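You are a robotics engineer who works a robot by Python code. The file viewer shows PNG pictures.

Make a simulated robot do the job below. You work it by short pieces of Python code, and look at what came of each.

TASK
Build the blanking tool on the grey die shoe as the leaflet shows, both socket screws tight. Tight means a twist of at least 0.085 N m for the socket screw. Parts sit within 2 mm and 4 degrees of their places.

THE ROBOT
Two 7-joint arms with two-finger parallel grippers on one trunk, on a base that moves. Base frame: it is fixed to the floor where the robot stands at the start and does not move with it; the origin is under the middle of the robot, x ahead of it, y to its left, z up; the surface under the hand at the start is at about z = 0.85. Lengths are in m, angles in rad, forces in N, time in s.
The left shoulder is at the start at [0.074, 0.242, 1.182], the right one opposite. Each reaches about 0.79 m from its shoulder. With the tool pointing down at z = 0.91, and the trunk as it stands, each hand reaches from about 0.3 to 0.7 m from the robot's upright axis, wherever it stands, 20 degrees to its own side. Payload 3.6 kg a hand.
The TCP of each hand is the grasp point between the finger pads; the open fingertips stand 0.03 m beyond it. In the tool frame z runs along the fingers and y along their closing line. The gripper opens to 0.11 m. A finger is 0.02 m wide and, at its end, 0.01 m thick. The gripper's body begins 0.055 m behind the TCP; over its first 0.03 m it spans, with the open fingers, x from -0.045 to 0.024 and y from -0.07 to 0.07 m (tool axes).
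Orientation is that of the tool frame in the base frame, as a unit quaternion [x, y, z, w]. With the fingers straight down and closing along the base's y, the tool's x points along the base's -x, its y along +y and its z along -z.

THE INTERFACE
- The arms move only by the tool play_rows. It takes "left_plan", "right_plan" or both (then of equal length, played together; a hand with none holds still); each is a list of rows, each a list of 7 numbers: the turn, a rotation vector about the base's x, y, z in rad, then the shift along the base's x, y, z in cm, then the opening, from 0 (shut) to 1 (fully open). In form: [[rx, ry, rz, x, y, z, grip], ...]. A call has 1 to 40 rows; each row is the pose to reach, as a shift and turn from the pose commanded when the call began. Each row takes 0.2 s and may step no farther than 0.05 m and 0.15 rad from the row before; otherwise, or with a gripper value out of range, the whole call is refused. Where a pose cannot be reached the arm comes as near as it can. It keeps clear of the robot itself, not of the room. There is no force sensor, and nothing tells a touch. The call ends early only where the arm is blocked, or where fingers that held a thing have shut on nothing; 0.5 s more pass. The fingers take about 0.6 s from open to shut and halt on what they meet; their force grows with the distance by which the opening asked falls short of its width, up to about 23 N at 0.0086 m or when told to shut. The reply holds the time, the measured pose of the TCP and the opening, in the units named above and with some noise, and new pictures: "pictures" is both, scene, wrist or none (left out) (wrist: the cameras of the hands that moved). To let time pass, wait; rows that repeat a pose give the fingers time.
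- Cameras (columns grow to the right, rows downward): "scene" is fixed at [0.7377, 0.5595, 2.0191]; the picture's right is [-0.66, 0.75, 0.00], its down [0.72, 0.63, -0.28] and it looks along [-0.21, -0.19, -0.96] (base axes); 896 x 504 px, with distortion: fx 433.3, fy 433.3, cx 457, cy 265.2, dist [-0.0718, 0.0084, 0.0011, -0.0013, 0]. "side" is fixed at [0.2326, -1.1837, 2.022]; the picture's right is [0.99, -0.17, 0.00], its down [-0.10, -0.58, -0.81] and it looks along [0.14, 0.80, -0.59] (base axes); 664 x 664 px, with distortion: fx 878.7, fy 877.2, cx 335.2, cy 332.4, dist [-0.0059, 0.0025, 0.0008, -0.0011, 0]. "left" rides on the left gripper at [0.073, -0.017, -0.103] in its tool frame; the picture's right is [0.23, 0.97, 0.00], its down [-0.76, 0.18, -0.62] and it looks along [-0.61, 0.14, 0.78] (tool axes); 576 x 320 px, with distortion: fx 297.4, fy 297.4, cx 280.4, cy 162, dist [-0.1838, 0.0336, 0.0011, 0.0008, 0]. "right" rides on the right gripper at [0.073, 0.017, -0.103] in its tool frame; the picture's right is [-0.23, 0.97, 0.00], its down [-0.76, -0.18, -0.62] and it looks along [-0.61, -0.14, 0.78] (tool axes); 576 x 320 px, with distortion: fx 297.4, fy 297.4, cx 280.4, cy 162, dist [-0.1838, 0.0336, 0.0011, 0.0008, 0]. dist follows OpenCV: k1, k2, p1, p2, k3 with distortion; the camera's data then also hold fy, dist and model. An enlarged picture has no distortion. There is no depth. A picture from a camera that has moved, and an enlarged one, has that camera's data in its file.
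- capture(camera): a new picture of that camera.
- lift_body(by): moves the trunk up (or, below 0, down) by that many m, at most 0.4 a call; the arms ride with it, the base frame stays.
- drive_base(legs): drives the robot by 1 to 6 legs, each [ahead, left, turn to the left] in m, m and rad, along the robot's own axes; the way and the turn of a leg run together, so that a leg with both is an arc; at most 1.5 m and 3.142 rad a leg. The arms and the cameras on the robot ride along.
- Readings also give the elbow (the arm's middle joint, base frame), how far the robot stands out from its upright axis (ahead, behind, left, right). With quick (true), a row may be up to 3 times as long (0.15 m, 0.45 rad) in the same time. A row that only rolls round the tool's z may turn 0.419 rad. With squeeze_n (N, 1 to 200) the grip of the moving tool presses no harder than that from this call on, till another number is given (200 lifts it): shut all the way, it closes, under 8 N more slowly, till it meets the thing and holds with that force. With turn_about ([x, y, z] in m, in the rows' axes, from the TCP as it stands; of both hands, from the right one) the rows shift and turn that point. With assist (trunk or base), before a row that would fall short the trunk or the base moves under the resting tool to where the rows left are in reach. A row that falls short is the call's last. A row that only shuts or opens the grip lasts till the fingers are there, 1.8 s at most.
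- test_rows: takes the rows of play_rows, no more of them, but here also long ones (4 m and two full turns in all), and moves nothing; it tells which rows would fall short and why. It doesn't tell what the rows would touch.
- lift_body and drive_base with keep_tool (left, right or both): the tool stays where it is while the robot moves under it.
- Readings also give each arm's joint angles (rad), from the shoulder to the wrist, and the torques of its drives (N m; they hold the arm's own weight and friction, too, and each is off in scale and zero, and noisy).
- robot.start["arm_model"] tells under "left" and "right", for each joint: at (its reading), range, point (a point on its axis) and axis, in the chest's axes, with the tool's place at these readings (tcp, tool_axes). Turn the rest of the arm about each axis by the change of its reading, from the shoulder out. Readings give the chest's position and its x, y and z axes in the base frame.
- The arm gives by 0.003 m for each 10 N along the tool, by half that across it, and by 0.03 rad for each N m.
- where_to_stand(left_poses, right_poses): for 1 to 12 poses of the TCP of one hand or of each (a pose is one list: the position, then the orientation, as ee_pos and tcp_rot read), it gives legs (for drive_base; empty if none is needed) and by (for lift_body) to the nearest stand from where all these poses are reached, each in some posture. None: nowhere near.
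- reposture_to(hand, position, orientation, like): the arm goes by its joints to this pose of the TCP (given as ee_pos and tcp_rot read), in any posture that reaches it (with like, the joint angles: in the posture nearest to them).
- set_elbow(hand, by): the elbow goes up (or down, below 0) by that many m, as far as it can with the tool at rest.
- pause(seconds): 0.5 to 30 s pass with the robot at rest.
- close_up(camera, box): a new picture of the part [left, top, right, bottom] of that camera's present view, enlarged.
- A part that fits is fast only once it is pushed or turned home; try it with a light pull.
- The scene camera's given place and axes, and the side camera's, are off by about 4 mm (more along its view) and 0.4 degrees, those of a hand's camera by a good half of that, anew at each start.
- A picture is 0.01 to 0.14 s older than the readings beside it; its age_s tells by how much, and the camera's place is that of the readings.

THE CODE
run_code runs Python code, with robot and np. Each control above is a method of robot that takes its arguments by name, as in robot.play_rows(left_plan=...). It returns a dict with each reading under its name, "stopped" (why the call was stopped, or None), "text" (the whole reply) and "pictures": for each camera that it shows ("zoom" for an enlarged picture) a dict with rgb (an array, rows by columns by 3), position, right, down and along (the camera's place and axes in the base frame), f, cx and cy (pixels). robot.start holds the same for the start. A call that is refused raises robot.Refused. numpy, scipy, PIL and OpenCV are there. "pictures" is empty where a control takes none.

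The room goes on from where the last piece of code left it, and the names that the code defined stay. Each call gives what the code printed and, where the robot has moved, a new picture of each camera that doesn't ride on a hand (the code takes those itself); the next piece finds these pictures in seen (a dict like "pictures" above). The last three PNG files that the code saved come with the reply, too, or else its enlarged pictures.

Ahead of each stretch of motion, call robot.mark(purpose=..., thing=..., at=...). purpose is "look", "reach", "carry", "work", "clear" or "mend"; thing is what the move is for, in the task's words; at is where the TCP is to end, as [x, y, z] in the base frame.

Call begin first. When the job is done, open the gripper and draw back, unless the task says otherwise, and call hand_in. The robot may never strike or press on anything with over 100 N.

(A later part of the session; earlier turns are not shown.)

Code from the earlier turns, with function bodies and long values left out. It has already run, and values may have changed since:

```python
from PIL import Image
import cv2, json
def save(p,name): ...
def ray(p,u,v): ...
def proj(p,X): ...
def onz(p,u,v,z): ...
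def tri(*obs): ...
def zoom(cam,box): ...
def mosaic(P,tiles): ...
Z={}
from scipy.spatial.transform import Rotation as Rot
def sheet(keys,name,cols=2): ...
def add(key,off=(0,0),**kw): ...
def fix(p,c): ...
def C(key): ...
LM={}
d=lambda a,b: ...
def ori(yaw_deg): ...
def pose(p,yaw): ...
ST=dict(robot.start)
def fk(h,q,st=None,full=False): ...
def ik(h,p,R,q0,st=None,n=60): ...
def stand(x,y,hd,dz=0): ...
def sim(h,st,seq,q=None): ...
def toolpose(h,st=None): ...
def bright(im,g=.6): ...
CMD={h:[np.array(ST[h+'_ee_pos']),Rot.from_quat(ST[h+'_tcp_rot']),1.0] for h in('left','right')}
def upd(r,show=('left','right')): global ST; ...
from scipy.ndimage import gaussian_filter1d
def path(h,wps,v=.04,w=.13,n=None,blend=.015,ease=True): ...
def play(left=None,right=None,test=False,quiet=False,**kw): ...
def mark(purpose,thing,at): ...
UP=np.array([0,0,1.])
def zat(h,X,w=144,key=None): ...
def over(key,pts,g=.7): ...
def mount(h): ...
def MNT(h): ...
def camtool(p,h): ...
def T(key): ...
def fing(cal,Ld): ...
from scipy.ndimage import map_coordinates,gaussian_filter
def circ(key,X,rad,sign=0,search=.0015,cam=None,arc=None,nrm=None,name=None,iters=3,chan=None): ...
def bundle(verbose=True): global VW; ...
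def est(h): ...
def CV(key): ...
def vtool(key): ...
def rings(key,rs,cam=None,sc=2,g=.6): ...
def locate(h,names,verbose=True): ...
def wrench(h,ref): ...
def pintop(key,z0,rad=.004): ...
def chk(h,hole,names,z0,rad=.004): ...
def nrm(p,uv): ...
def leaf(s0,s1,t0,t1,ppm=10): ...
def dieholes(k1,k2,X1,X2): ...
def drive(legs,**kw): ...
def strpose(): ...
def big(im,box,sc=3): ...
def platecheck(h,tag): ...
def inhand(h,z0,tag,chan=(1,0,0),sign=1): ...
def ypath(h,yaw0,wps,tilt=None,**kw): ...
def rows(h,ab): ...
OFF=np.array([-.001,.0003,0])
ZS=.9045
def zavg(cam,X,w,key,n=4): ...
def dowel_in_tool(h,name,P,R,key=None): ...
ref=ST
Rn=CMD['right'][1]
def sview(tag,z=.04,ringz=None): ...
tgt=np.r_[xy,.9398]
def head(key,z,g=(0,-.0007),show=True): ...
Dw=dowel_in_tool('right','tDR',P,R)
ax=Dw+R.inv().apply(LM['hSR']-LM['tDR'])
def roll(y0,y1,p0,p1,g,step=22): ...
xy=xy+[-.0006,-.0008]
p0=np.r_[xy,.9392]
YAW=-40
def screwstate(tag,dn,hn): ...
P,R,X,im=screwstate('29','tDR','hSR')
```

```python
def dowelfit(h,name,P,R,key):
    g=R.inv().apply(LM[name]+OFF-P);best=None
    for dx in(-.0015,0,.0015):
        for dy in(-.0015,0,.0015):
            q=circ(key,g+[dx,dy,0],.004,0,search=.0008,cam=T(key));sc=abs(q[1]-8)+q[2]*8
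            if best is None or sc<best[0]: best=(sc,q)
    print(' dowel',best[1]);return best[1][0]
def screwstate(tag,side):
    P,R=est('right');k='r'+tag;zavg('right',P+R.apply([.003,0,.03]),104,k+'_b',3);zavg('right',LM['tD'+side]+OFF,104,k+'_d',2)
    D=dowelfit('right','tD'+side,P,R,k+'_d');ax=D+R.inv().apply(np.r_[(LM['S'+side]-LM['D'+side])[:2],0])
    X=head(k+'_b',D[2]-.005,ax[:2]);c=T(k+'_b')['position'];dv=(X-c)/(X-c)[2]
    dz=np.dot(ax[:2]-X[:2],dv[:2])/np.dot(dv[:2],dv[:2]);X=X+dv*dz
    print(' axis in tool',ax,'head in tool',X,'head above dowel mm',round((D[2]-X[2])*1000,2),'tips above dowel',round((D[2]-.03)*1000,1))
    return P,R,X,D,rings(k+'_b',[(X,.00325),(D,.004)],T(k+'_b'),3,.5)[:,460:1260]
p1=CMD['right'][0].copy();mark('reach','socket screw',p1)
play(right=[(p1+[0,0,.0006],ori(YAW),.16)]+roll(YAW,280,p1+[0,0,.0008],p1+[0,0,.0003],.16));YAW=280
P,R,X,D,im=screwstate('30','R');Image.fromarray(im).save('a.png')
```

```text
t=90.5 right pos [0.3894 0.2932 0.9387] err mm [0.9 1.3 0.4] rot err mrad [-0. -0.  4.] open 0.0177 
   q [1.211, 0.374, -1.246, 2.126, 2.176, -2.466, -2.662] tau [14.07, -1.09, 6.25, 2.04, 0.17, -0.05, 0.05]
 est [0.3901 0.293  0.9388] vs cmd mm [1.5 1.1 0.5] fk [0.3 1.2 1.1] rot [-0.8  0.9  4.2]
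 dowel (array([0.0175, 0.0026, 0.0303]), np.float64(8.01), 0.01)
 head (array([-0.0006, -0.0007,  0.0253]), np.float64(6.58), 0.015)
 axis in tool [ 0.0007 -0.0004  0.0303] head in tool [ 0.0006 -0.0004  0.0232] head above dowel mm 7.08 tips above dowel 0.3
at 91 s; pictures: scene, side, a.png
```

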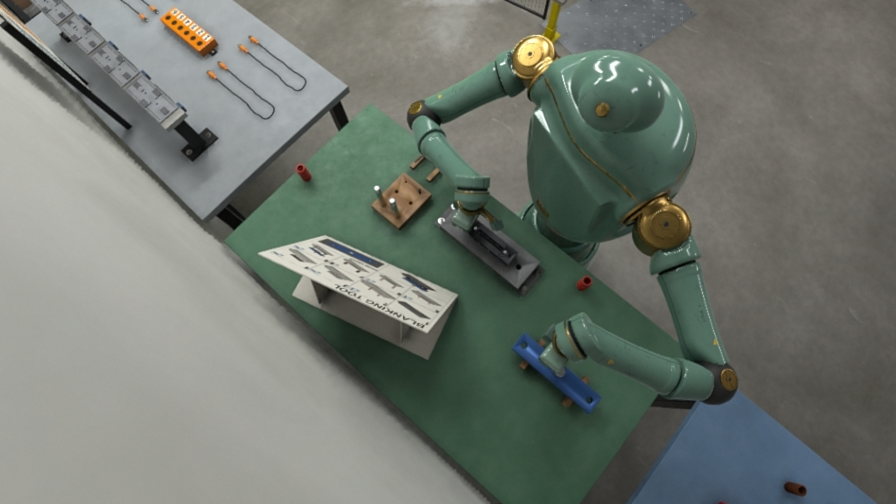

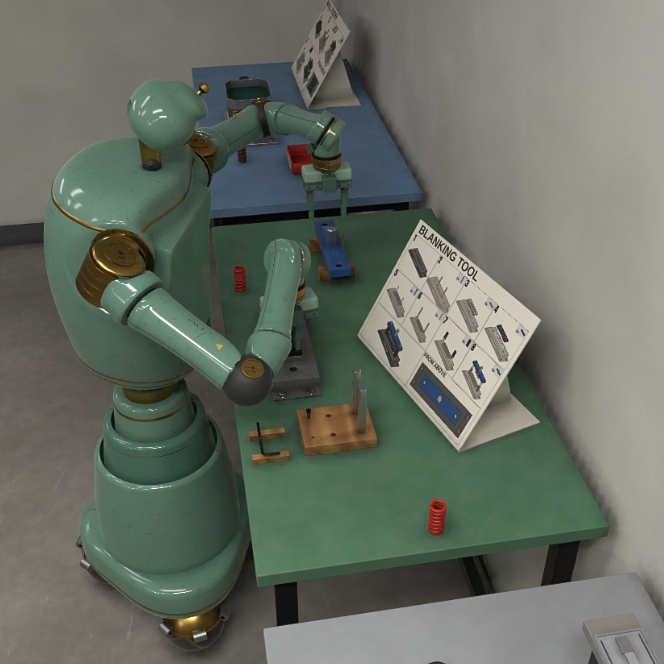

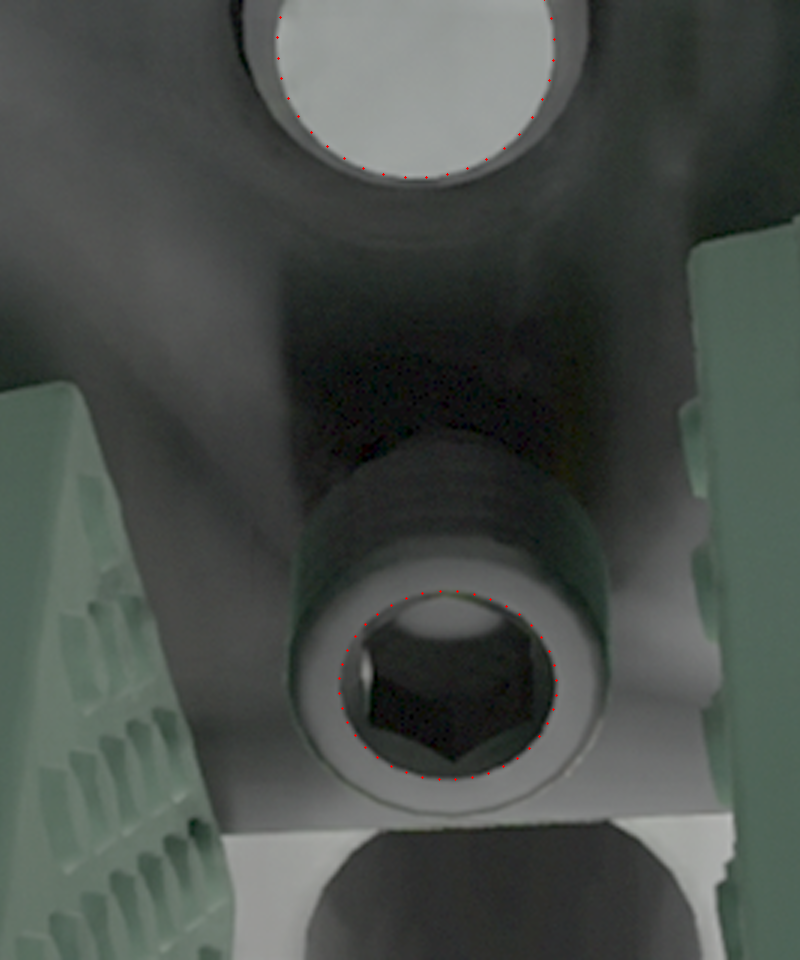

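```python
def edgefit(key,A,Bp,nrm,search=.0015,sign=0,cam=None):
    """offset of an edge from the segment A-B along nrm (all in the camera's frame of reference)"""
    cam=cam or T(key);g=gaussian_filter(Z[key]['rgb'].astype(float).mean(2),.7);H,W=g.shape
    s=np.linspace(0,1,40);o=np.linspace(-search,search,121)
    uv=proj(cam,(np.array(A)+np.outer(s,np.array(Bp)-A))[:,None]+o[None,:,None]*np.array(nrm))
    pr_=np.gradient(gaussian_filter1d(map_coordinates(g,[uv[...,1],uv[...,0]],order=1,mode='nearest'),2,axis=1),axis=1)
    pr_=np.abs(pr_) if sign==0 else sign*pr_
    e=o[pr_.argmax(1)];return np.median(e),np.median(np.abs(e-np.median(e)))
UY=(LM['PL']-LM['PR']);UY/=np.linalg.norm(UY);UX=np.cross(UY,UP)
def headheight(key,side):
    st=Z[key]['st'];P1,R1=camtool(Z[key],'r');P2,R2=toolpose('right',st);P=(P1+P2)/2;R=Rot.concatenate([R1,R2]).mean()
    out=UY*(-1 if side=='R' else 1);Ec=LM['hS'+side]+OFF+out*.011
    f=lambda X:R.inv().apply(X-P);n=R.inv().apply(out)
    o,e=edgefit(key,f(Ec-UX*.004),f(Ec+UX*.004),n,.003,1)
    X=head(key,P[2]-.9145,f(LM['hS'+side]+OFF)[:2]);c=T(key)['position'];dv=(X-c)/(X-c)[2]
    dz=(np.dot(f(Ec)-X,n)+o-.011)/np.dot(dv,n);X2=X+dv*dz
    print(key,'edge',round(o*1000,2),round(e*1000,2),'head above stripper',round(((P+R.apply(X2))[2]-ZS)*1000,2));return X2
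headheight('r28_b','R');headheight('r30_b','R')
zavg('side',LM['hSR']+[0,0,.01],60,'s_t');save(Z['s_t'],'a.png')
```

```text
head (array([ 0.0021, -0.0015,  0.0273]), np.float64(6.33), 0.135)
r28_b edge 0.18 0.43 head above stripper 7.38
 head (array([ 0.    , -0.0005,  0.0243]), np.float64(6.53), 0.015)
r30_b edge -0.1 0.33 head above stripper 13.13
at 91 s; pictures: a.png
```

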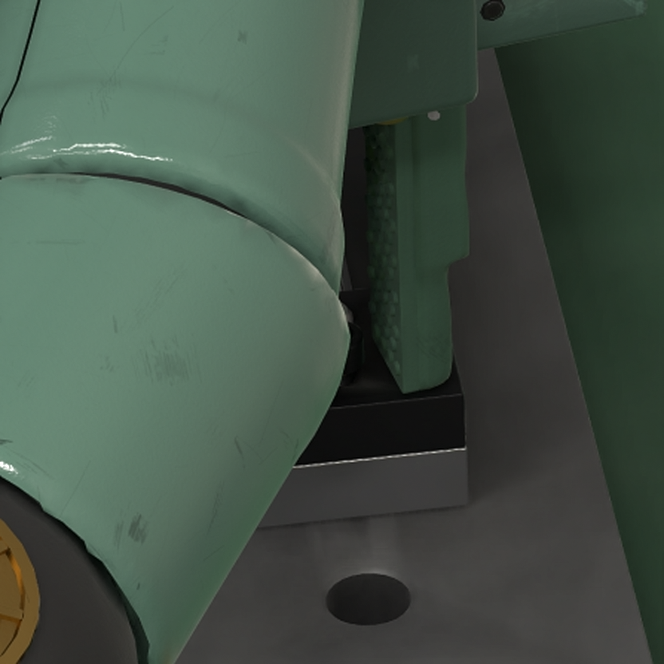

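```python
def px(u,v): return (u+460+.5)/3-.5,(v+.5)/3-.5
def hh(key,e1,e2,hc,zs_):
    cam=T(key);A=onz(cam,*px(*e1),zs_);B=onz(cam,*px(*e2),zs_);n=np.cross(B-A,UP);n/=np.linalg.norm(n)
    X=onz(cam,*px(*hc),zs_-.01);n*=np.sign(np.dot(A-X,n));dv=(X-cam['position']);dv/=dv[2]
    dz=(np.dot(A-X,n)-.011)/np.dot(dv,n);X=X+dv*dz
    q=circ(key,X,.00325,1,search=.0004,cam=cam);print(key,X,'above stripper',round((zs_-X[2])*1000,2),q)
hh('r28_b',(246,903),(690,820),(424,723),.0373);hh('r30_b',(222,833),(730,814),(448,685),.0343)
```

```text
r28_b [-0.0019 -0.0017  0.0281] above stripper 9.22 (array([-0.0019, -0.0017,  0.0281]), np.float64(6.65), 0.02)
r30_b [-0.0002 -0.0006  0.0247] above stripper 9.57 (array([-0.0002, -0.0006,  0.0247]), np.float64(6.55), 0.015)
at 91 s; pictures: none, as the robot has not moved
```

```python
xy=xy+[.0001,.0002];p0=np.r_[xy,.9403];mark('work','socket screw',p0)
play(right=[(p0,ori(YAW),.14),(p0,ori(YAW),.13)]);P,R=est('right')
assert .9398<P[2]<.9422
play(right=[(p0,ori(YAW),0)]+roll(YAW,-65,p0,p0-[0,0,.0008],0));YAW=-65
P,R,X,D,im=screwstate('31','R');zavg('side',LM['hSR']+[0,0,.01],60,'s_t');Image.fromarray(im).save('a.png');Image.fromarray(bright(Z['s_t']['rgb'])).save('b.png')
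```

```text
t=91.0 right pos [0.3898 0.2949 0.9407] err mm [1.2 2.8 0.4] rot err mrad [-0.2  2.8  8.1] open 0.0146 
   q [1.218, 0.372, -1.246, 2.126, 2.183, -2.464, -2.66] tau [13.28, -0.63, 5.92, 2.05, 0.1, 0.11, 0.04]
 est [0.3902 0.2942 0.9408] vs cmd mm [1.6 2.1 0.5] fk [0.3 1.8 1.2] rot [-0.4  2.3  7.3]
t=95.3 right pos [0.3892 0.2966 0.9406] err mm [0.6 4.5 1.1] rot err mrad [10.9  9.7 -8.8] open 0.0085 
   q [1.983, 0.333, -2.007, 2.126, 1.997, -1.342, 2.901] tau [16.31, 3.66, 4.31, -1.48, -0.59, -1.65, 0.06]
 est [0.3895 0.2964 0.94  ] vs cmd mm [0.8 4.3 0.5] fk [-0.8  3.6  2.2] rot [11.2 10.3 -7.5]
 dowel (array([0.0129, 0.0071, 0.0317]), np.float64(8.01), 0.025)
 head (array([-0.0031, -0.0008,  0.0267]), np.float64(6.22), 0.071)
 axis in tool [-0.0026  0.0001  0.0315] head in tool [-0.0025 -0.0006  0.0257] head above dowel mm 6.03 tips above dowel 1.7
at 95 s; pictures: scene, side, a.png, b.png
```

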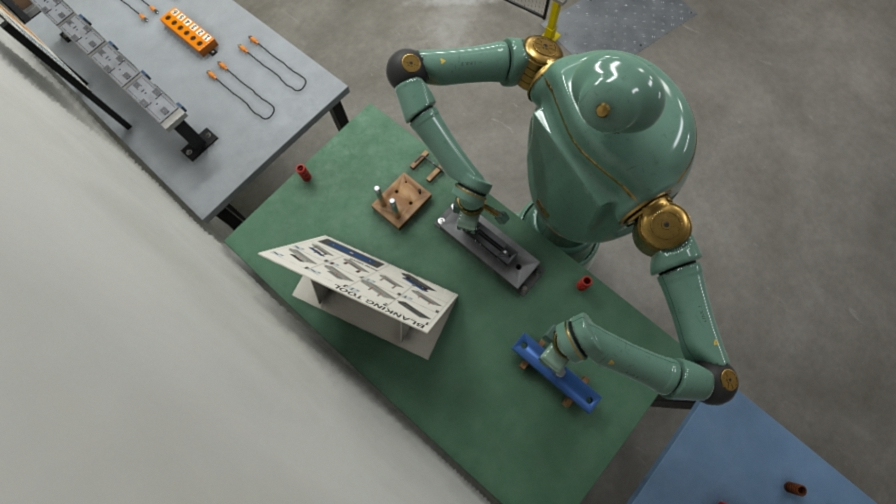

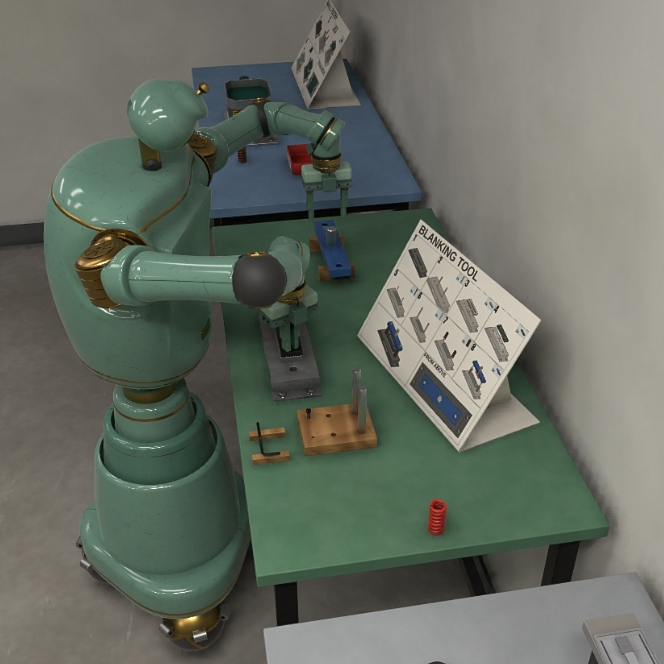

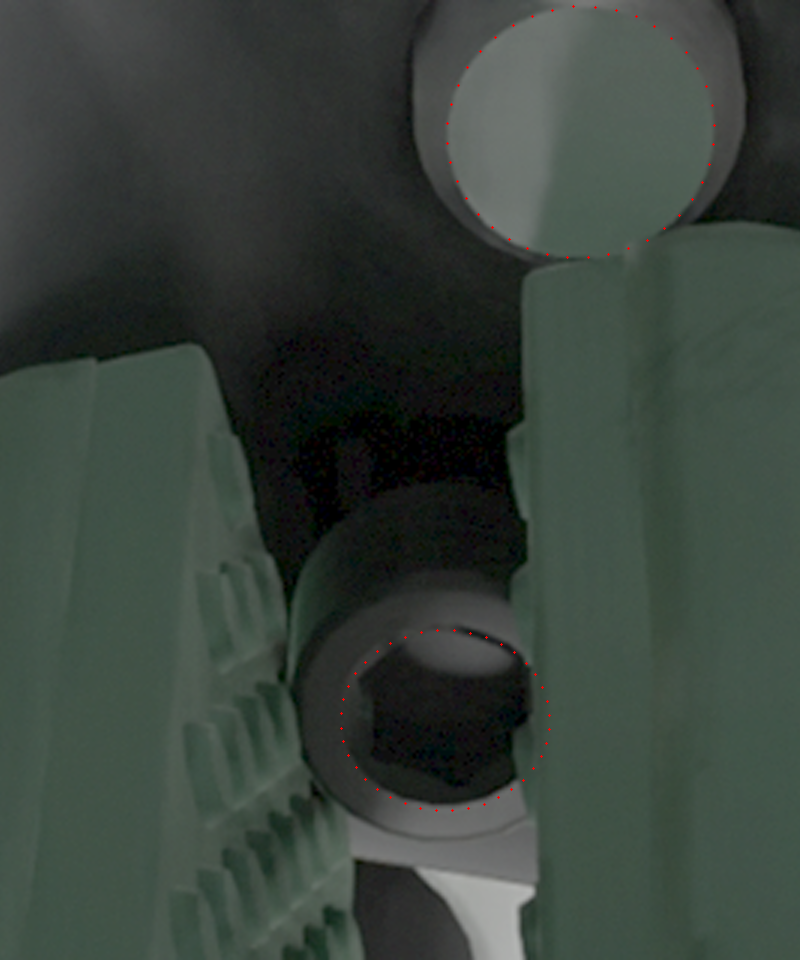

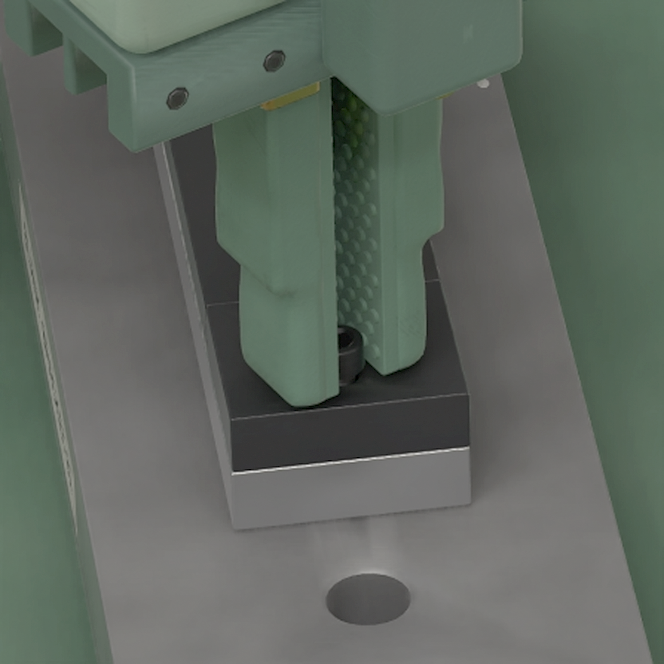

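```python
p1=np.r_[xy,.9408];mark('reach','socket screw',p1)
play(right=[(p1,ori(YAW),.16)])
P,R,X,D,im=screwstate('32','R');zavg('side',LM['hSR']+[0,0,.005],50,'s_t',8)
e0=LM['hSR']-UY*.011
b=rings('s_t',[(LM['hSR']+[0,0,.009],.0047),(e0+UX*.0225,.0001),(e0-UX*.0225,.0001),(e0-UX*.0225-UP*.012,.0001),(e0-UX*.0225-UP*.026,.0001),(LM['PR'],.008)],sc=2,g=.45)
Image.fromarray(im).save('a.png');Image.fromarray(b[400:1328,250:1100]).save('b.png')
```

```text
t=96.0 right pos [0.391  0.2927 0.9437] err mm [2.4 0.6 2.9] rot err mrad [ 0.6 -2.8  0.1] open 0.0176 
   q [1.991, 0.333, -2.009, 2.133, 1.991, -1.351, 2.908] tau [14.63, 0.72, 6.21, -0.63, 0.21, -0.11, 0.05]
 est [0.3904 0.2922 0.9429] vs cmd mm [1.8 0.2 2.1] fk [-0.4  1.3  2.8] rot [ 0.4 -2.5  0.3]
 dowel (array([0.0164, 0.0075, 0.0344]), np.float64(8.06), 0.011)
 head (array([ 0.0003, -0.0001,  0.0294]), np.float64(6.56), 0.013)
 axis in tool [0.0009 0.0004 0.0344] head in tool [0.001  0.0001 0.0282] head above dowel mm 6.2 tips above dowel 4.4
at 96 s; pictures: scene, side, a.png, b.png
```

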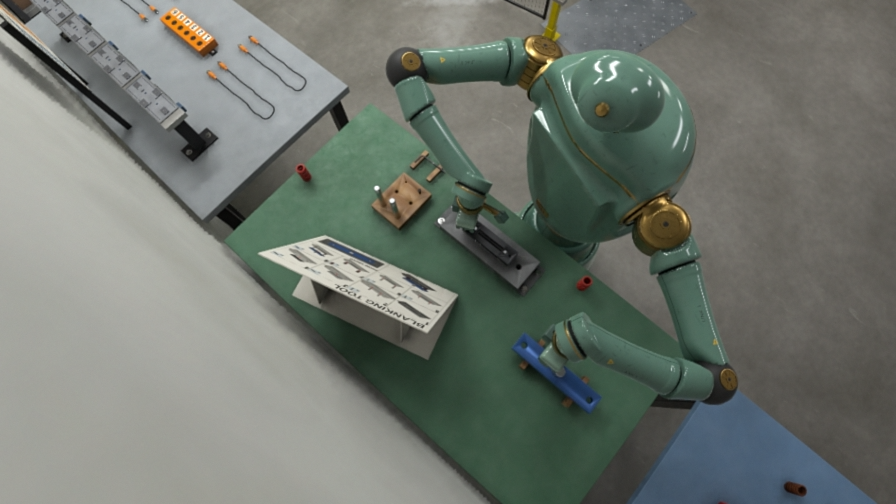

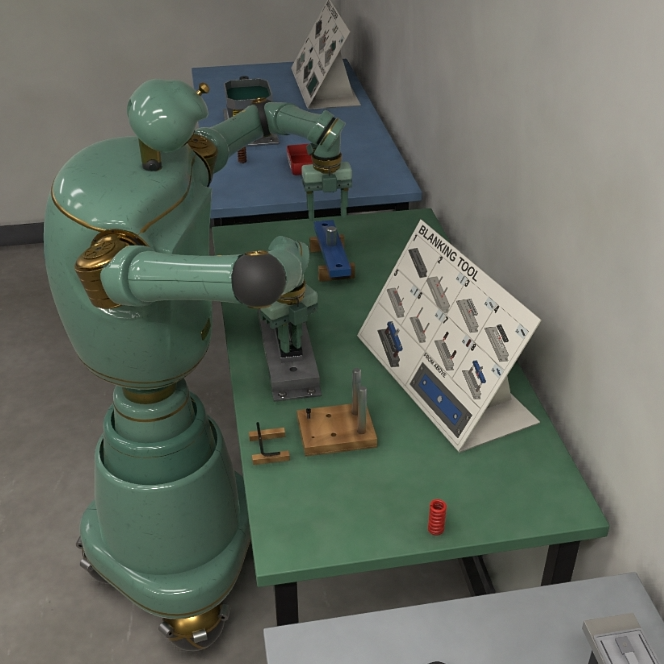

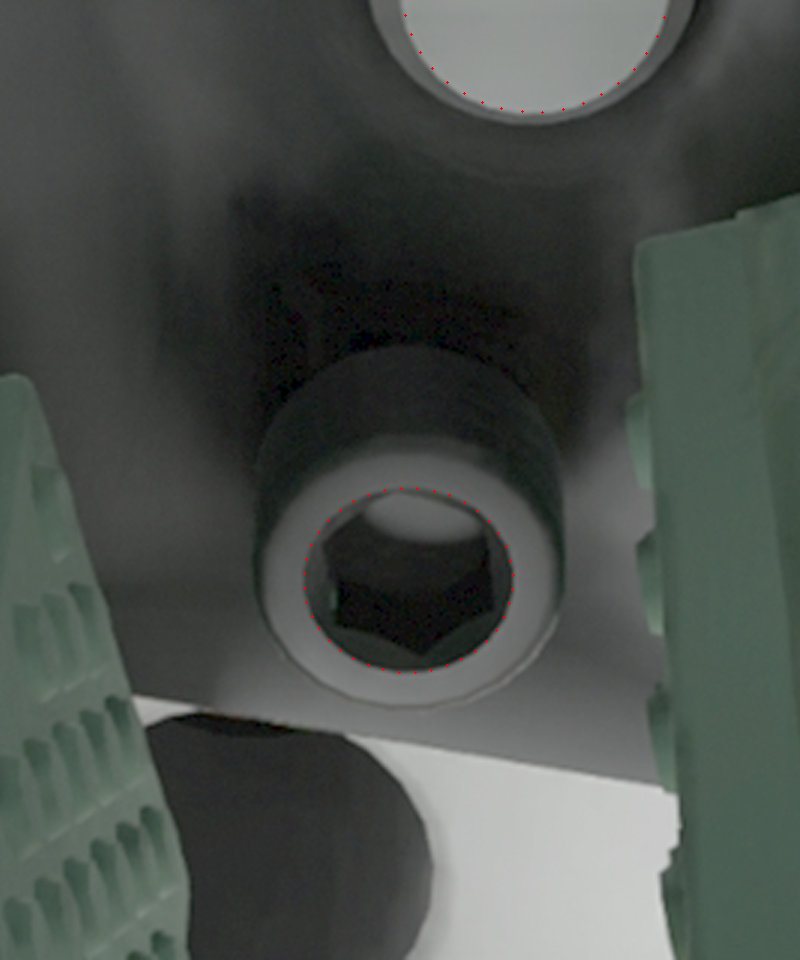

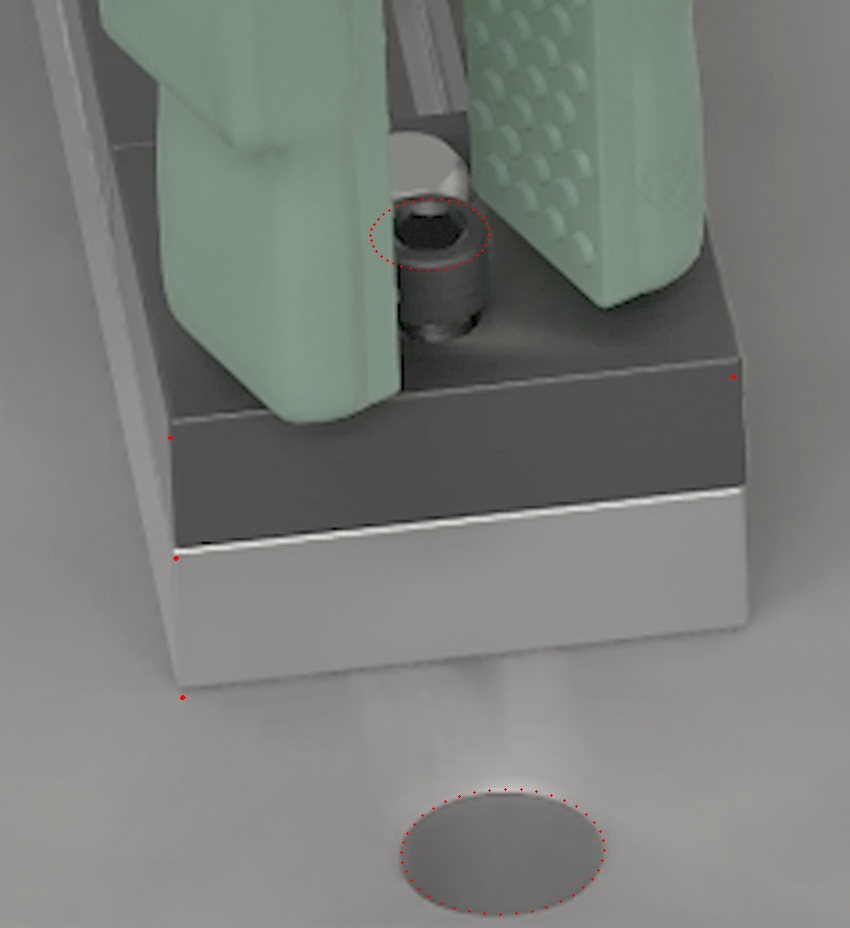

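```python
ZS=.9055;LM['hSR'][2]=ZS;LM['hSL'][2]=ZS
def windback(side,zc,tag,y1=280):
    global YAW
    p=np.r_[xy,zc];hi=np.r_[xy,.9425];mark('reach','socket screw',p)
    ab=roll(YAW,y1,hi,hi,.15);ab[-1]=(p,ab[-1][1],.15)
    pre=[(np.r_[xy,CMD['right'][0][2]+.0006],ori(YAW),.15)] if CMD['right'][2]==0 else []
    play(right=pre+[(hi,ori(YAW+4),.15)]+ab[:-1]+[(hi,ori(y1-5),.15),(p,ori(y1),.15)],quiet=True);YAW=y1
    return screwstate(tag,side)
def stroke(side,P,R,X,D,clear,y1,tag):
    global YAW,xy
    xy=xy+.7*R.apply(X-[0,-.0007,0])[:2]
    p=np.r_[xy,CMD['right'][0][2]+np.clip(.03+clear-D[2],-.0015,.0015)*.8];mark('work','socket screw',p)
    play(right=[(p,ori(YAW),.12),(p,ori(YAW),0)],quiet=True);P,R=est('right')
    assert P[2]-.9385>abs(y1-YAW)/360*.001+.0002 and ST['right_opening']>.007
    p=p+[0,0,.0003]
    play(right=roll(YAW,y1,p,p-[0,0,abs(y1-YAW)/360*.001],0,step=17));YAW=y1
    return screwstate(tag,side)
P,R,X,D,im=windback('R',.9400,'33')
P,R,X,D,im2=stroke('R',P,R,X,D,.0023,-65,'34');Image.fromarray(np.hstack([im,im2])).save('a.png')
```

```text
est [0.3903 0.2939 0.9407] vs cmd mm [1.6 1.9 0.7] fk [0.8 2.2 1.9] rot [0.1 6.  2.6]
 dowel (array([0.0165, 0.0023, 0.0322]), np.float64(8.05), 0.009)
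 head (array([-0.0009, -0.0011,  0.0272]), np.float64(6.55), 0.012)
 axis in tool [-0.0003 -0.0006  0.0322] head in tool [-0.0002 -0.0009  0.026 ] head above dowel mm 6.16 tips above dowel 2.2
 est [0.3899 0.2935 0.9407] vs cmd mm [1.5 1.6 0.6] fk [0.9 1.7 2.9] rot [3.4 5.5 1. ]
t=106.0 right pos [0.3891 0.294  0.9411] err mm [0.7 2.1 1.7] rot err mrad [ 4.4 -0.5 -1.6] open 0.0085 
   q [1.976, 0.335, -1.998, 2.129, 1.991, -1.363, 2.913] tau [14.27, 1.41, 6.11, -0.41, 0.08, -0.38, 0.04]
 est [0.3892 0.2941 0.941 ] vs cmd mm [0.9 2.2 1.6] fk [-0.   2.9  2.4] rot [ 4.   0.8 -2.2]
 dowel (array([0.0146, 0.0069, 0.0326]), np.float64(8.05), 0.014)
 head (array([-0.0009, -0.0007,  0.0276]), np.float64(6.49), 0.053)
 axis in tool [-0.0009 -0.0002  0.0325] head in tool [-0.0008 -0.0007  0.0274] head above dowel mm 5.14 tips above dowel 2.6
at 106 s; pictures: scene, side, a.png
```

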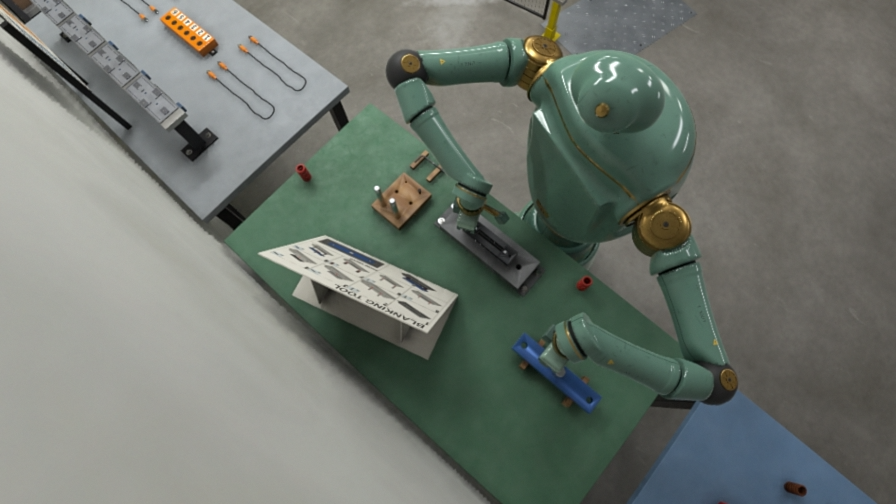

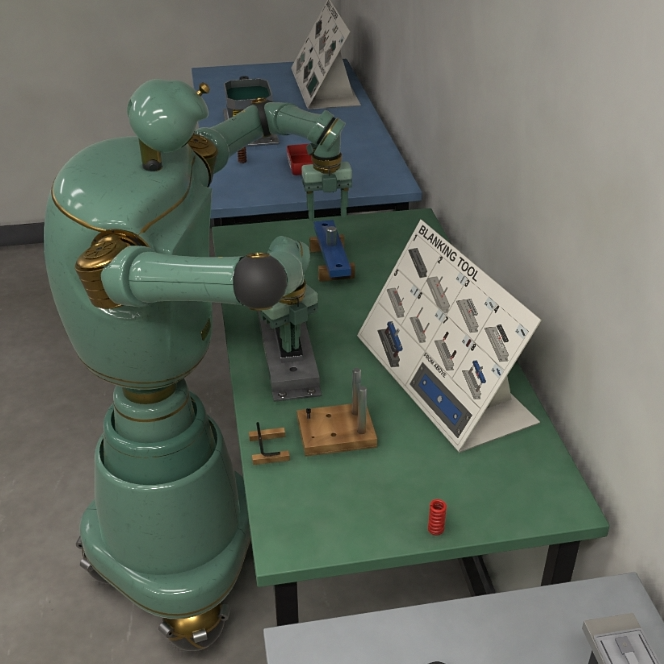

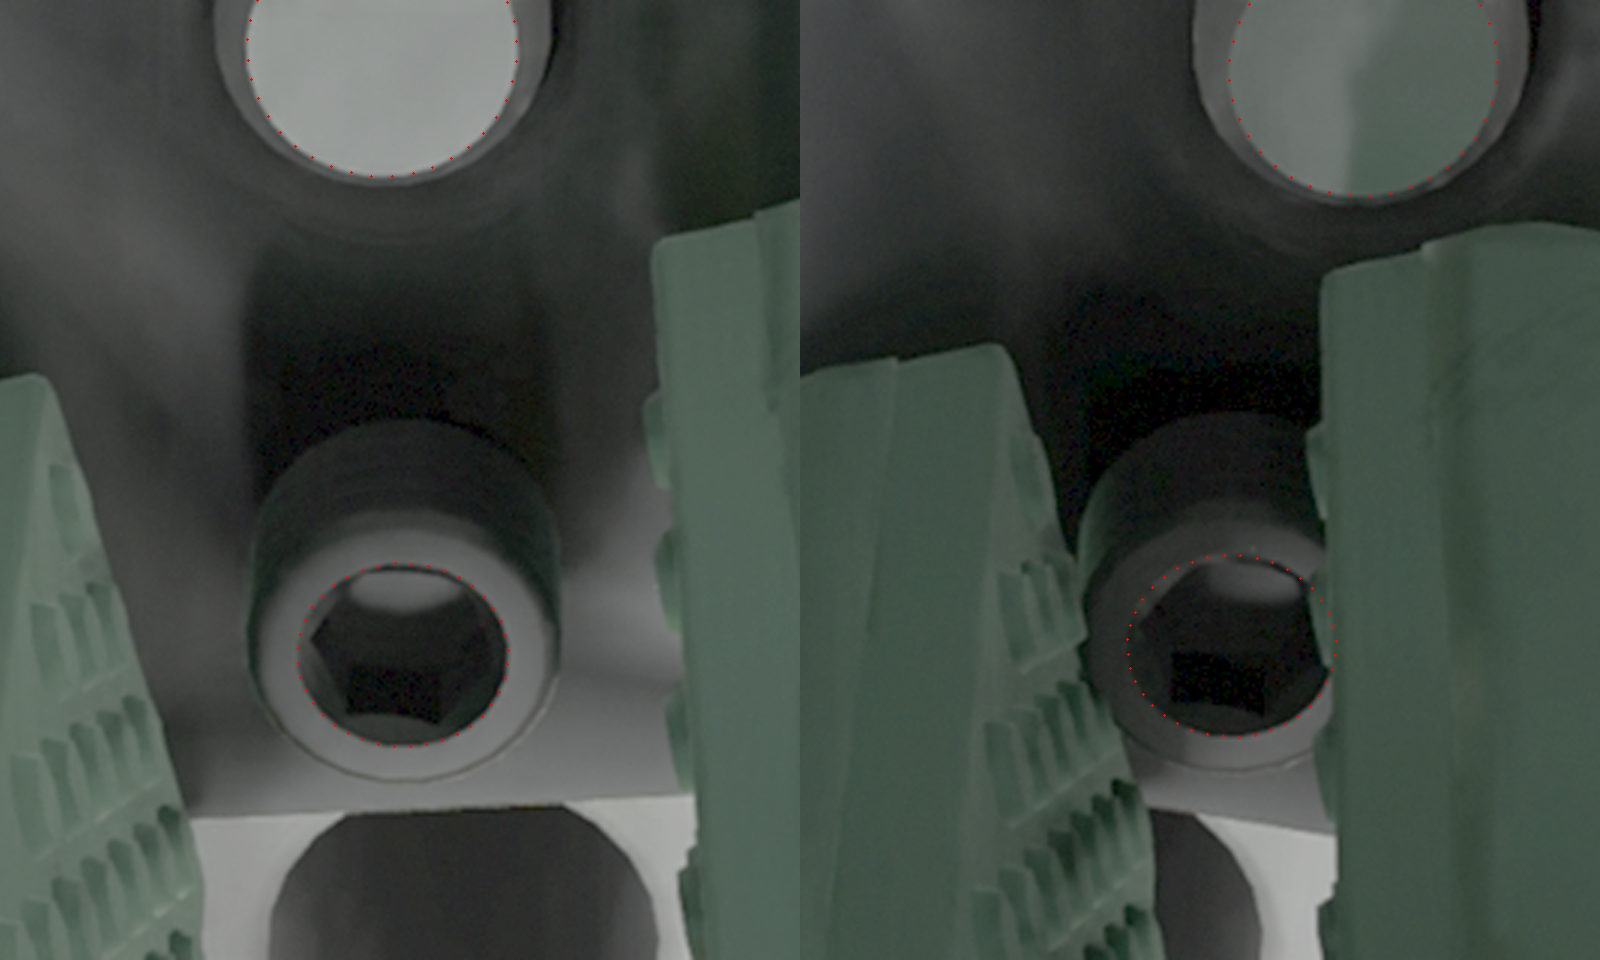

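```python
def stroke(side,P,R,X,D,clear,y1,tag,drop=.0008):
    global YAW,xy
    xy=xy+.7*R.apply(X-[0,-.0007,0])[:2]
    p=np.r_[xy,CMD['right'][0][2]+np.clip(.03+clear-D[2],-.0015,.0015)*.8];mark('work','socket screw',p)
    play(right=[(p,ori(YAW),.12),(p,ori(YAW),0)],quiet=True);P,R=est('right')
    assert P[2]-.9385>.0007 and ST['right_opening']>.007
    play(right=roll(YAW,y1,p,p-[0,0,abs(y1-YAW)/360*.001+drop],0,step=17));YAW=y1
    return screwstate(tag,side)
P,R,X,D,im=windback('R',.9395,'35')
P,R,X,D,im2=stroke('R',P,R,X,D,.0017,-65,'36',.0005);Image.fromarray(np.hstack([im,im2])).save('a.png')
```

```text
est [0.3897 0.2923 0.9406] vs cmd mm [1.3 0.5 1.1] fk [0.4 1.6 1.9] rot [-0.4  6.5  6.1]
 dowel (array([0.0174, 0.0028, 0.0321]), np.float64(8.02), 0.009)
 head (array([ 0.0006, -0.0007,  0.0271]), np.float64(6.48), 0.01)
 axis in tool [ 0.0006 -0.0002  0.0321] head in tool [ 0.0007 -0.0007  0.0269] head above dowel mm 5.18 tips above dowel 2.1
 est [0.3895 0.2924 0.94  ] vs cmd mm [1.3 0.1 0.8] fk [0.8 0.2 2.7] rot [-3.6 -0.3 -0.5]
t=116.3 right pos [0.3905 0.292  0.9405] err mm [ 2.4 -0.4  2.8] rot err mrad [-5.5 -1.2 -1.6] open 0.0083 
   q [1.953, 0.342, -1.979, 2.122, 1.99, -1.401, 2.927] tau [12.93, -1.44, 7.3, 0.87, 0.56, 1.19, 0.03]
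 est [0.3907 0.2919 0.9408] vs cmd mm [ 2.5 -0.4  3.1] fk [ 1.7 -1.   3.9] rot [-5.7 -0.2 -2.6]
 dowel (array([0.0177, 0.0071, 0.0322]), np.float64(8.01), 0.01)
 head (array([ 0.0028, -0.0005,  0.0272]), np.float64(6.43), 0.027)
 axis in tool [ 0.0022 -0.      0.0323] head in tool [ 0.0023 -0.0007  0.0281] head above dowel mm 4.1 tips above dowel 2.2
at 116 s; pictures: scene, side, a.png
```

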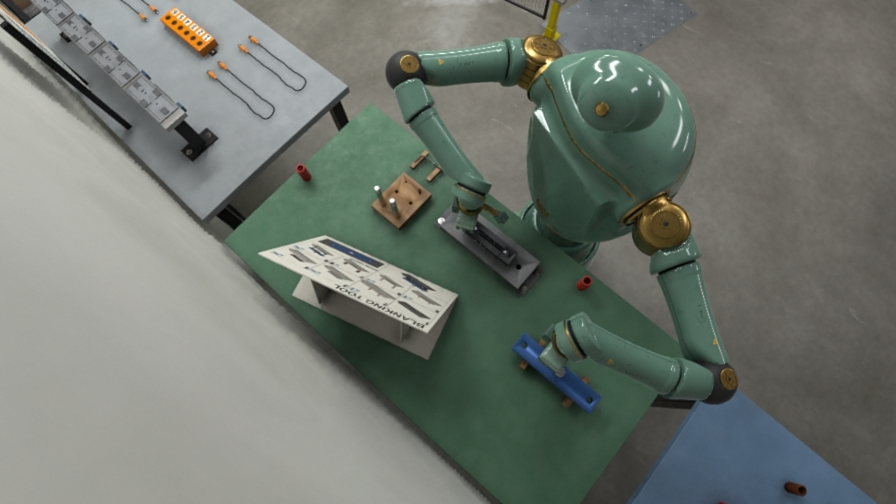

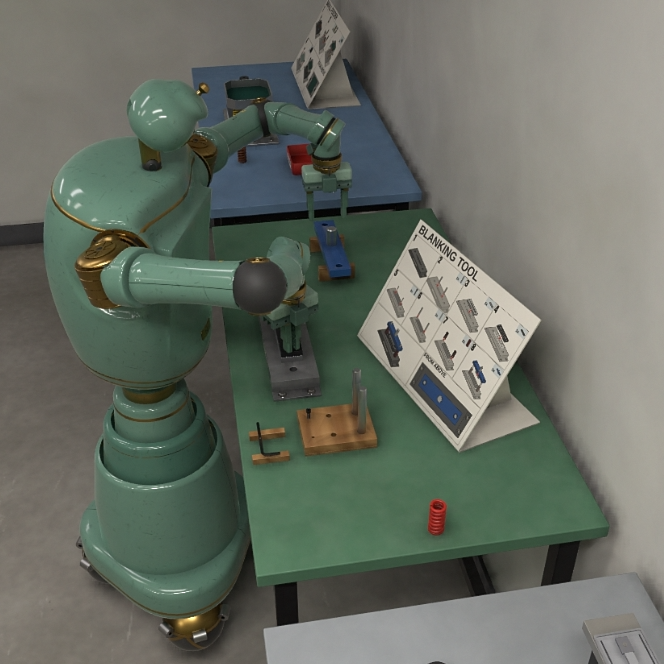

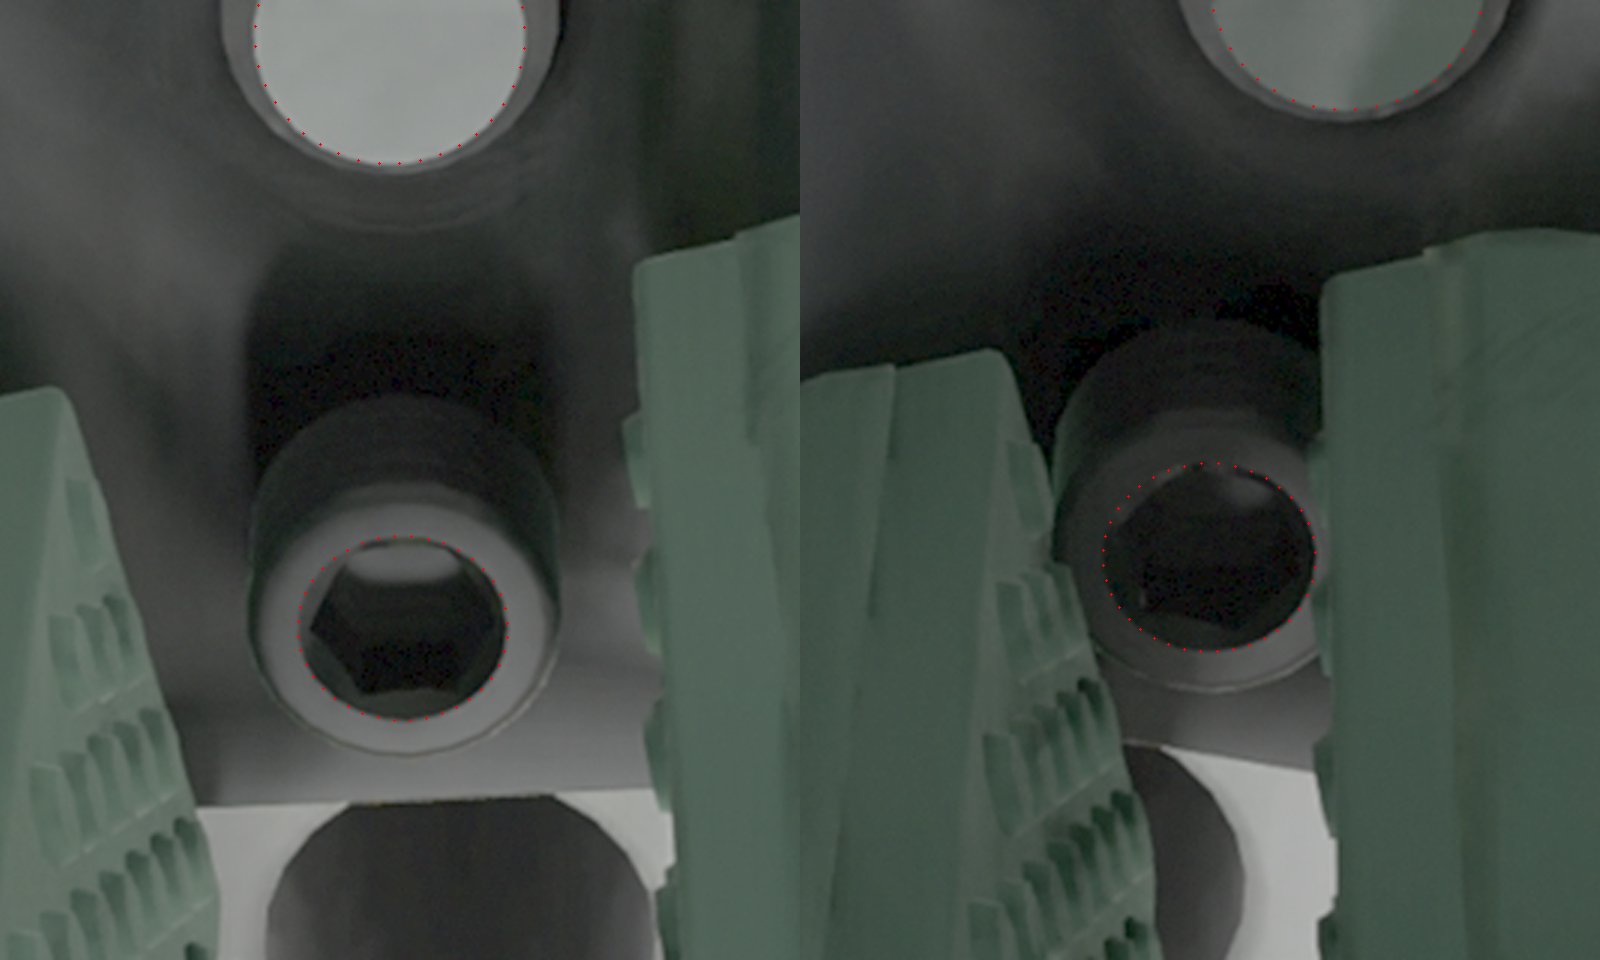

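```python
def hexview(key,X,yaw=None,size=420,half=.006):
    """the head seen from straight above, world x up, world y left"""
    st=Z[key]['st'];R=Rot.concatenate([camtool(Z[key],key)[1],toolpose('right' if key[0]=='r' else 'left',st)[1]]).mean()
    a,b=np.meshgrid(np.linspace(half,-half,size),np.linspace(half,-half,size))
    uv=proj(T(key),X+R.inv().apply(np.stack([b,a,0*a],-1).reshape(-1,3))).reshape(size,size,2).astype(np.float32)
    g=cv2.remap(Z[key]['rgb'].astype(np.float32).mean(2),uv[...,0],uv[...,1],cv2.INTER_CUBIC)
    m=np.hypot(a,b)<.0045;g=np.clip((np.log(np.maximum(g,0)+2)-np.log(2))/(np.log(np.percentile(g[m],97)+2)-np.log(2)),0,1)
    im=cv2.cvtColor((g*255).astype(np.uint8),cv2.COLOR_GRAY2RGB);k=size/2/half
    for t in range(0,360,10):
        d_=np.array([-np.sin(np.radians(t)),-np.cos(np.radians(t))])
        cv2.line(im,tuple(np.int32(size/2+d_*k*.0035)),tuple(np.int32(size/2+d_*k*(.0043 if t%30==0 else .0039))),(255,0,0),1)
        if t%30==0: cv2.putText(im,str(t),tuple(np.int32(size/2+d_*k*.005+[-12,4])),0,.4,(255,0,0),1)
    return im
Xa=X;P,R,X,D,im=windback('R',.9387,'37',190);h1=hexview('r37_b',X)
P,R,X,D,im2=stroke('R',P,R,X,D,.0012,50,'38',.0005)
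Image.fromarray(np.hstack([hexview('r36_b',Xa),h1,hexview('r38_b',X)])).save('a.png')
```

```text
est [0.3886 0.2931 0.9404] vs cmd mm [0.5 0.8 1.7] fk [-0.4  1.4  3.2] rot [4.4 2.3 4.4]
 dowel (array([ 0.0049, -0.0164,  0.032 ]), np.float64(8.12), 0.143)
 head (array([ 0.0004, -0.0008,  0.027 ]), np.float64(6.45), 0.015)
 axis in tool [0.0019 0.0004 0.032 ] head in tool [ 0.0021 -0.0003  0.024 ] head above dowel mm 8.07 tips above dowel 2.0
 est [0.3888 0.2933 0.9405] vs cmd mm [-0.8  0.9  2.4] fk [-1.3  2.7  3.8] rot [4.2 2.5 3.7]
t=123.1 right pos [0.3901 0.2959 0.9398] err mm [0.5 3.4 2.7] rot err mrad [3.6 1.7 9.9] open 0.0087 
   q [1.707, 0.407, -1.733, 2.122, 2.002, -1.721, 1.025] tau [13.09, 1.0, 5.32, -0.25, -0.43, -0.23, 0.06]
 est [0.3898 0.2954 0.9404] vs cmd mm [0.2 2.9 3.3] fk [-0.5  3.4  5.1] rot [3.3 2.3 9.9]
 dowel (array([-0.0119,  0.0122,  0.032 ]), np.float64(8.05), 0.125)
 head (array([0.0023, 0.0019, 0.027 ]), np.float64(6.32), 0.113)
 axis in tool [0.0012 0.0013 0.0319] head in tool [0.0011 0.0017 0.0292] head above dowel mm 2.8 tips above dowel 2.0
at 123 s; pictures: scene, side, a.png
```

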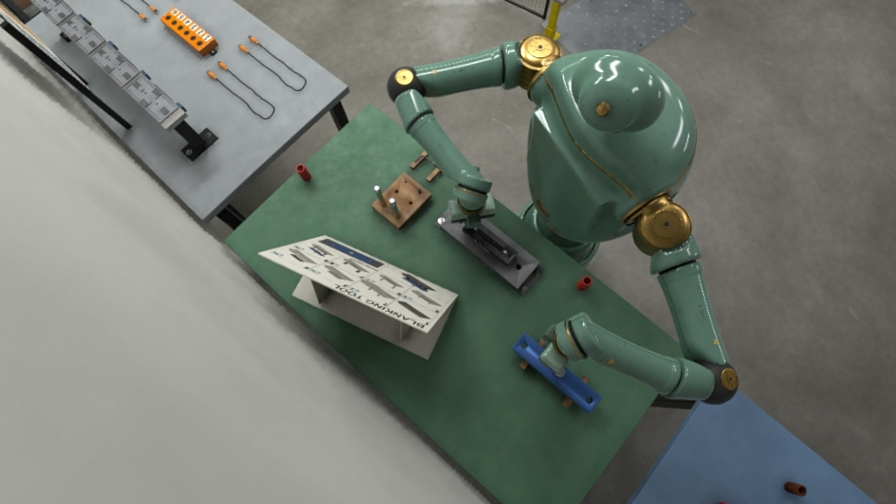

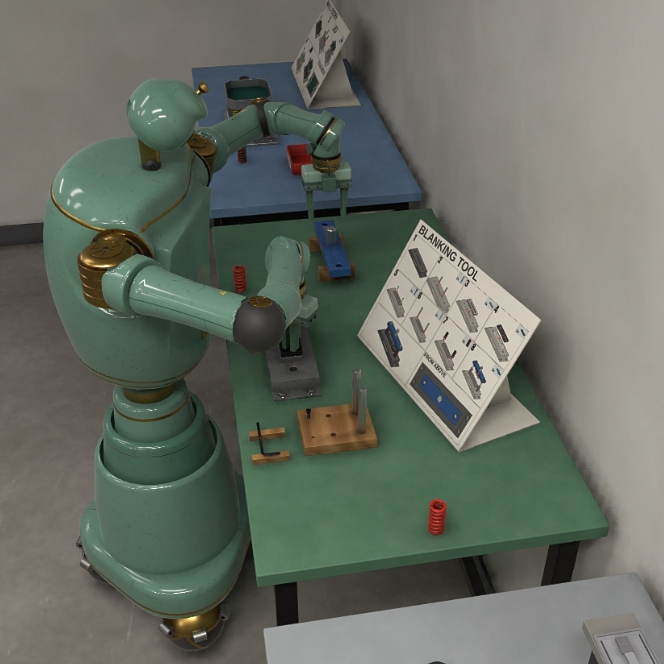

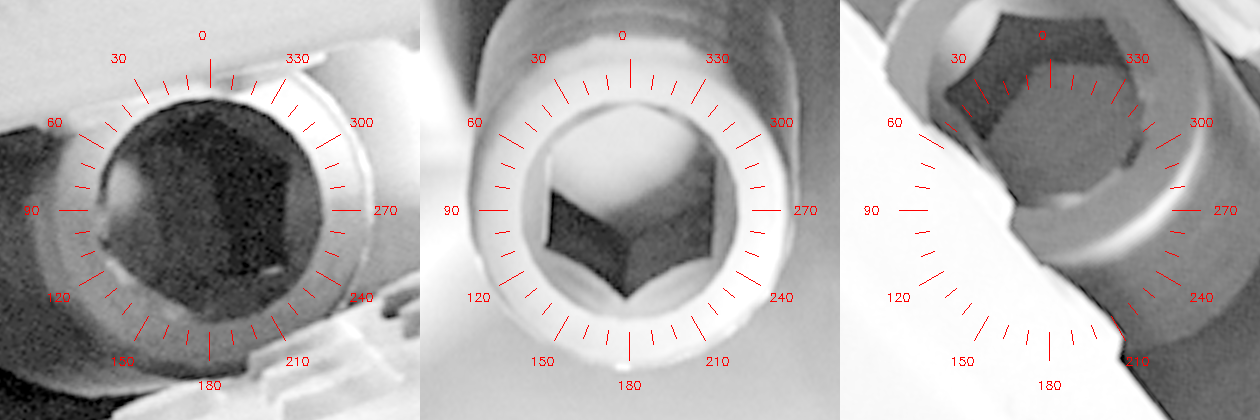

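```python
def head(key,z,g=(0,-.0007),show=True):
    best=None
    for dx in(-.003,-.002,-.001,0,.001,.002,.003):
        for dy in(-.001,0,.001):
            try: q=circ(key,[g[0]+dx,g[1]+dy,z],.00325,1,search=.0007,cam=T(key))
            except Exception: continue
            sc=abs(q[1]-6.5)+q[2]*8
            if best is None or sc<best[0]: best=(sc,q)
    print(' head',best[1]);return best[1][0]
h1=hexview('r38_b',head('r38_b',.028))
p=CMD['right'][0].copy();p1=p+[-.001,.0003,-.0001];xy=p1[:2];mark('work','socket screw',p1)
play(right=roll(YAW,10,p,p1,0,step=15));YAW=10;P,R=est('right')
zavg('right',P+R.apply([.003,0,.03]),104,'r39_b',4);X=head('r39_b',.028)
zavg('side',LM['hSR']+[0,0,.005],50,'s_t',4)
Image.fromarray(np.hstack([h1,hexview('r39_b',X),bright(Z['s_t']['rgb'],.5)[120:540,120:540]])).save('a.png')
```

```text
head (array([ 0.0007, -0.0002,  0.028 ]), np.float64(6.69), 0.089)
t=124.3 right pos [0.3915 0.2942 0.9419] err mm [2.9 1.4 4.9] rot err mrad [ 0.2 -2.   7.7] open 0.0086 
   q [1.787, 0.391, -1.813, 2.126, 1.988, -1.618, 1.693] tau [12.19, -0.74, 4.18, 0.83, 0.62, 0.57, 0.11]
 est [0.3914 0.2947 0.9408] vs cmd mm [2.8 1.9 3.7] fk [0.3 1.5 5.3] rot [ 0.6 -2.2  7.6]
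 head (array([ 0.0032, -0.0015,  0.028 ]), np.float64(6.49), 0.114)
at 124 s; pictures: scene, side, a.png
```

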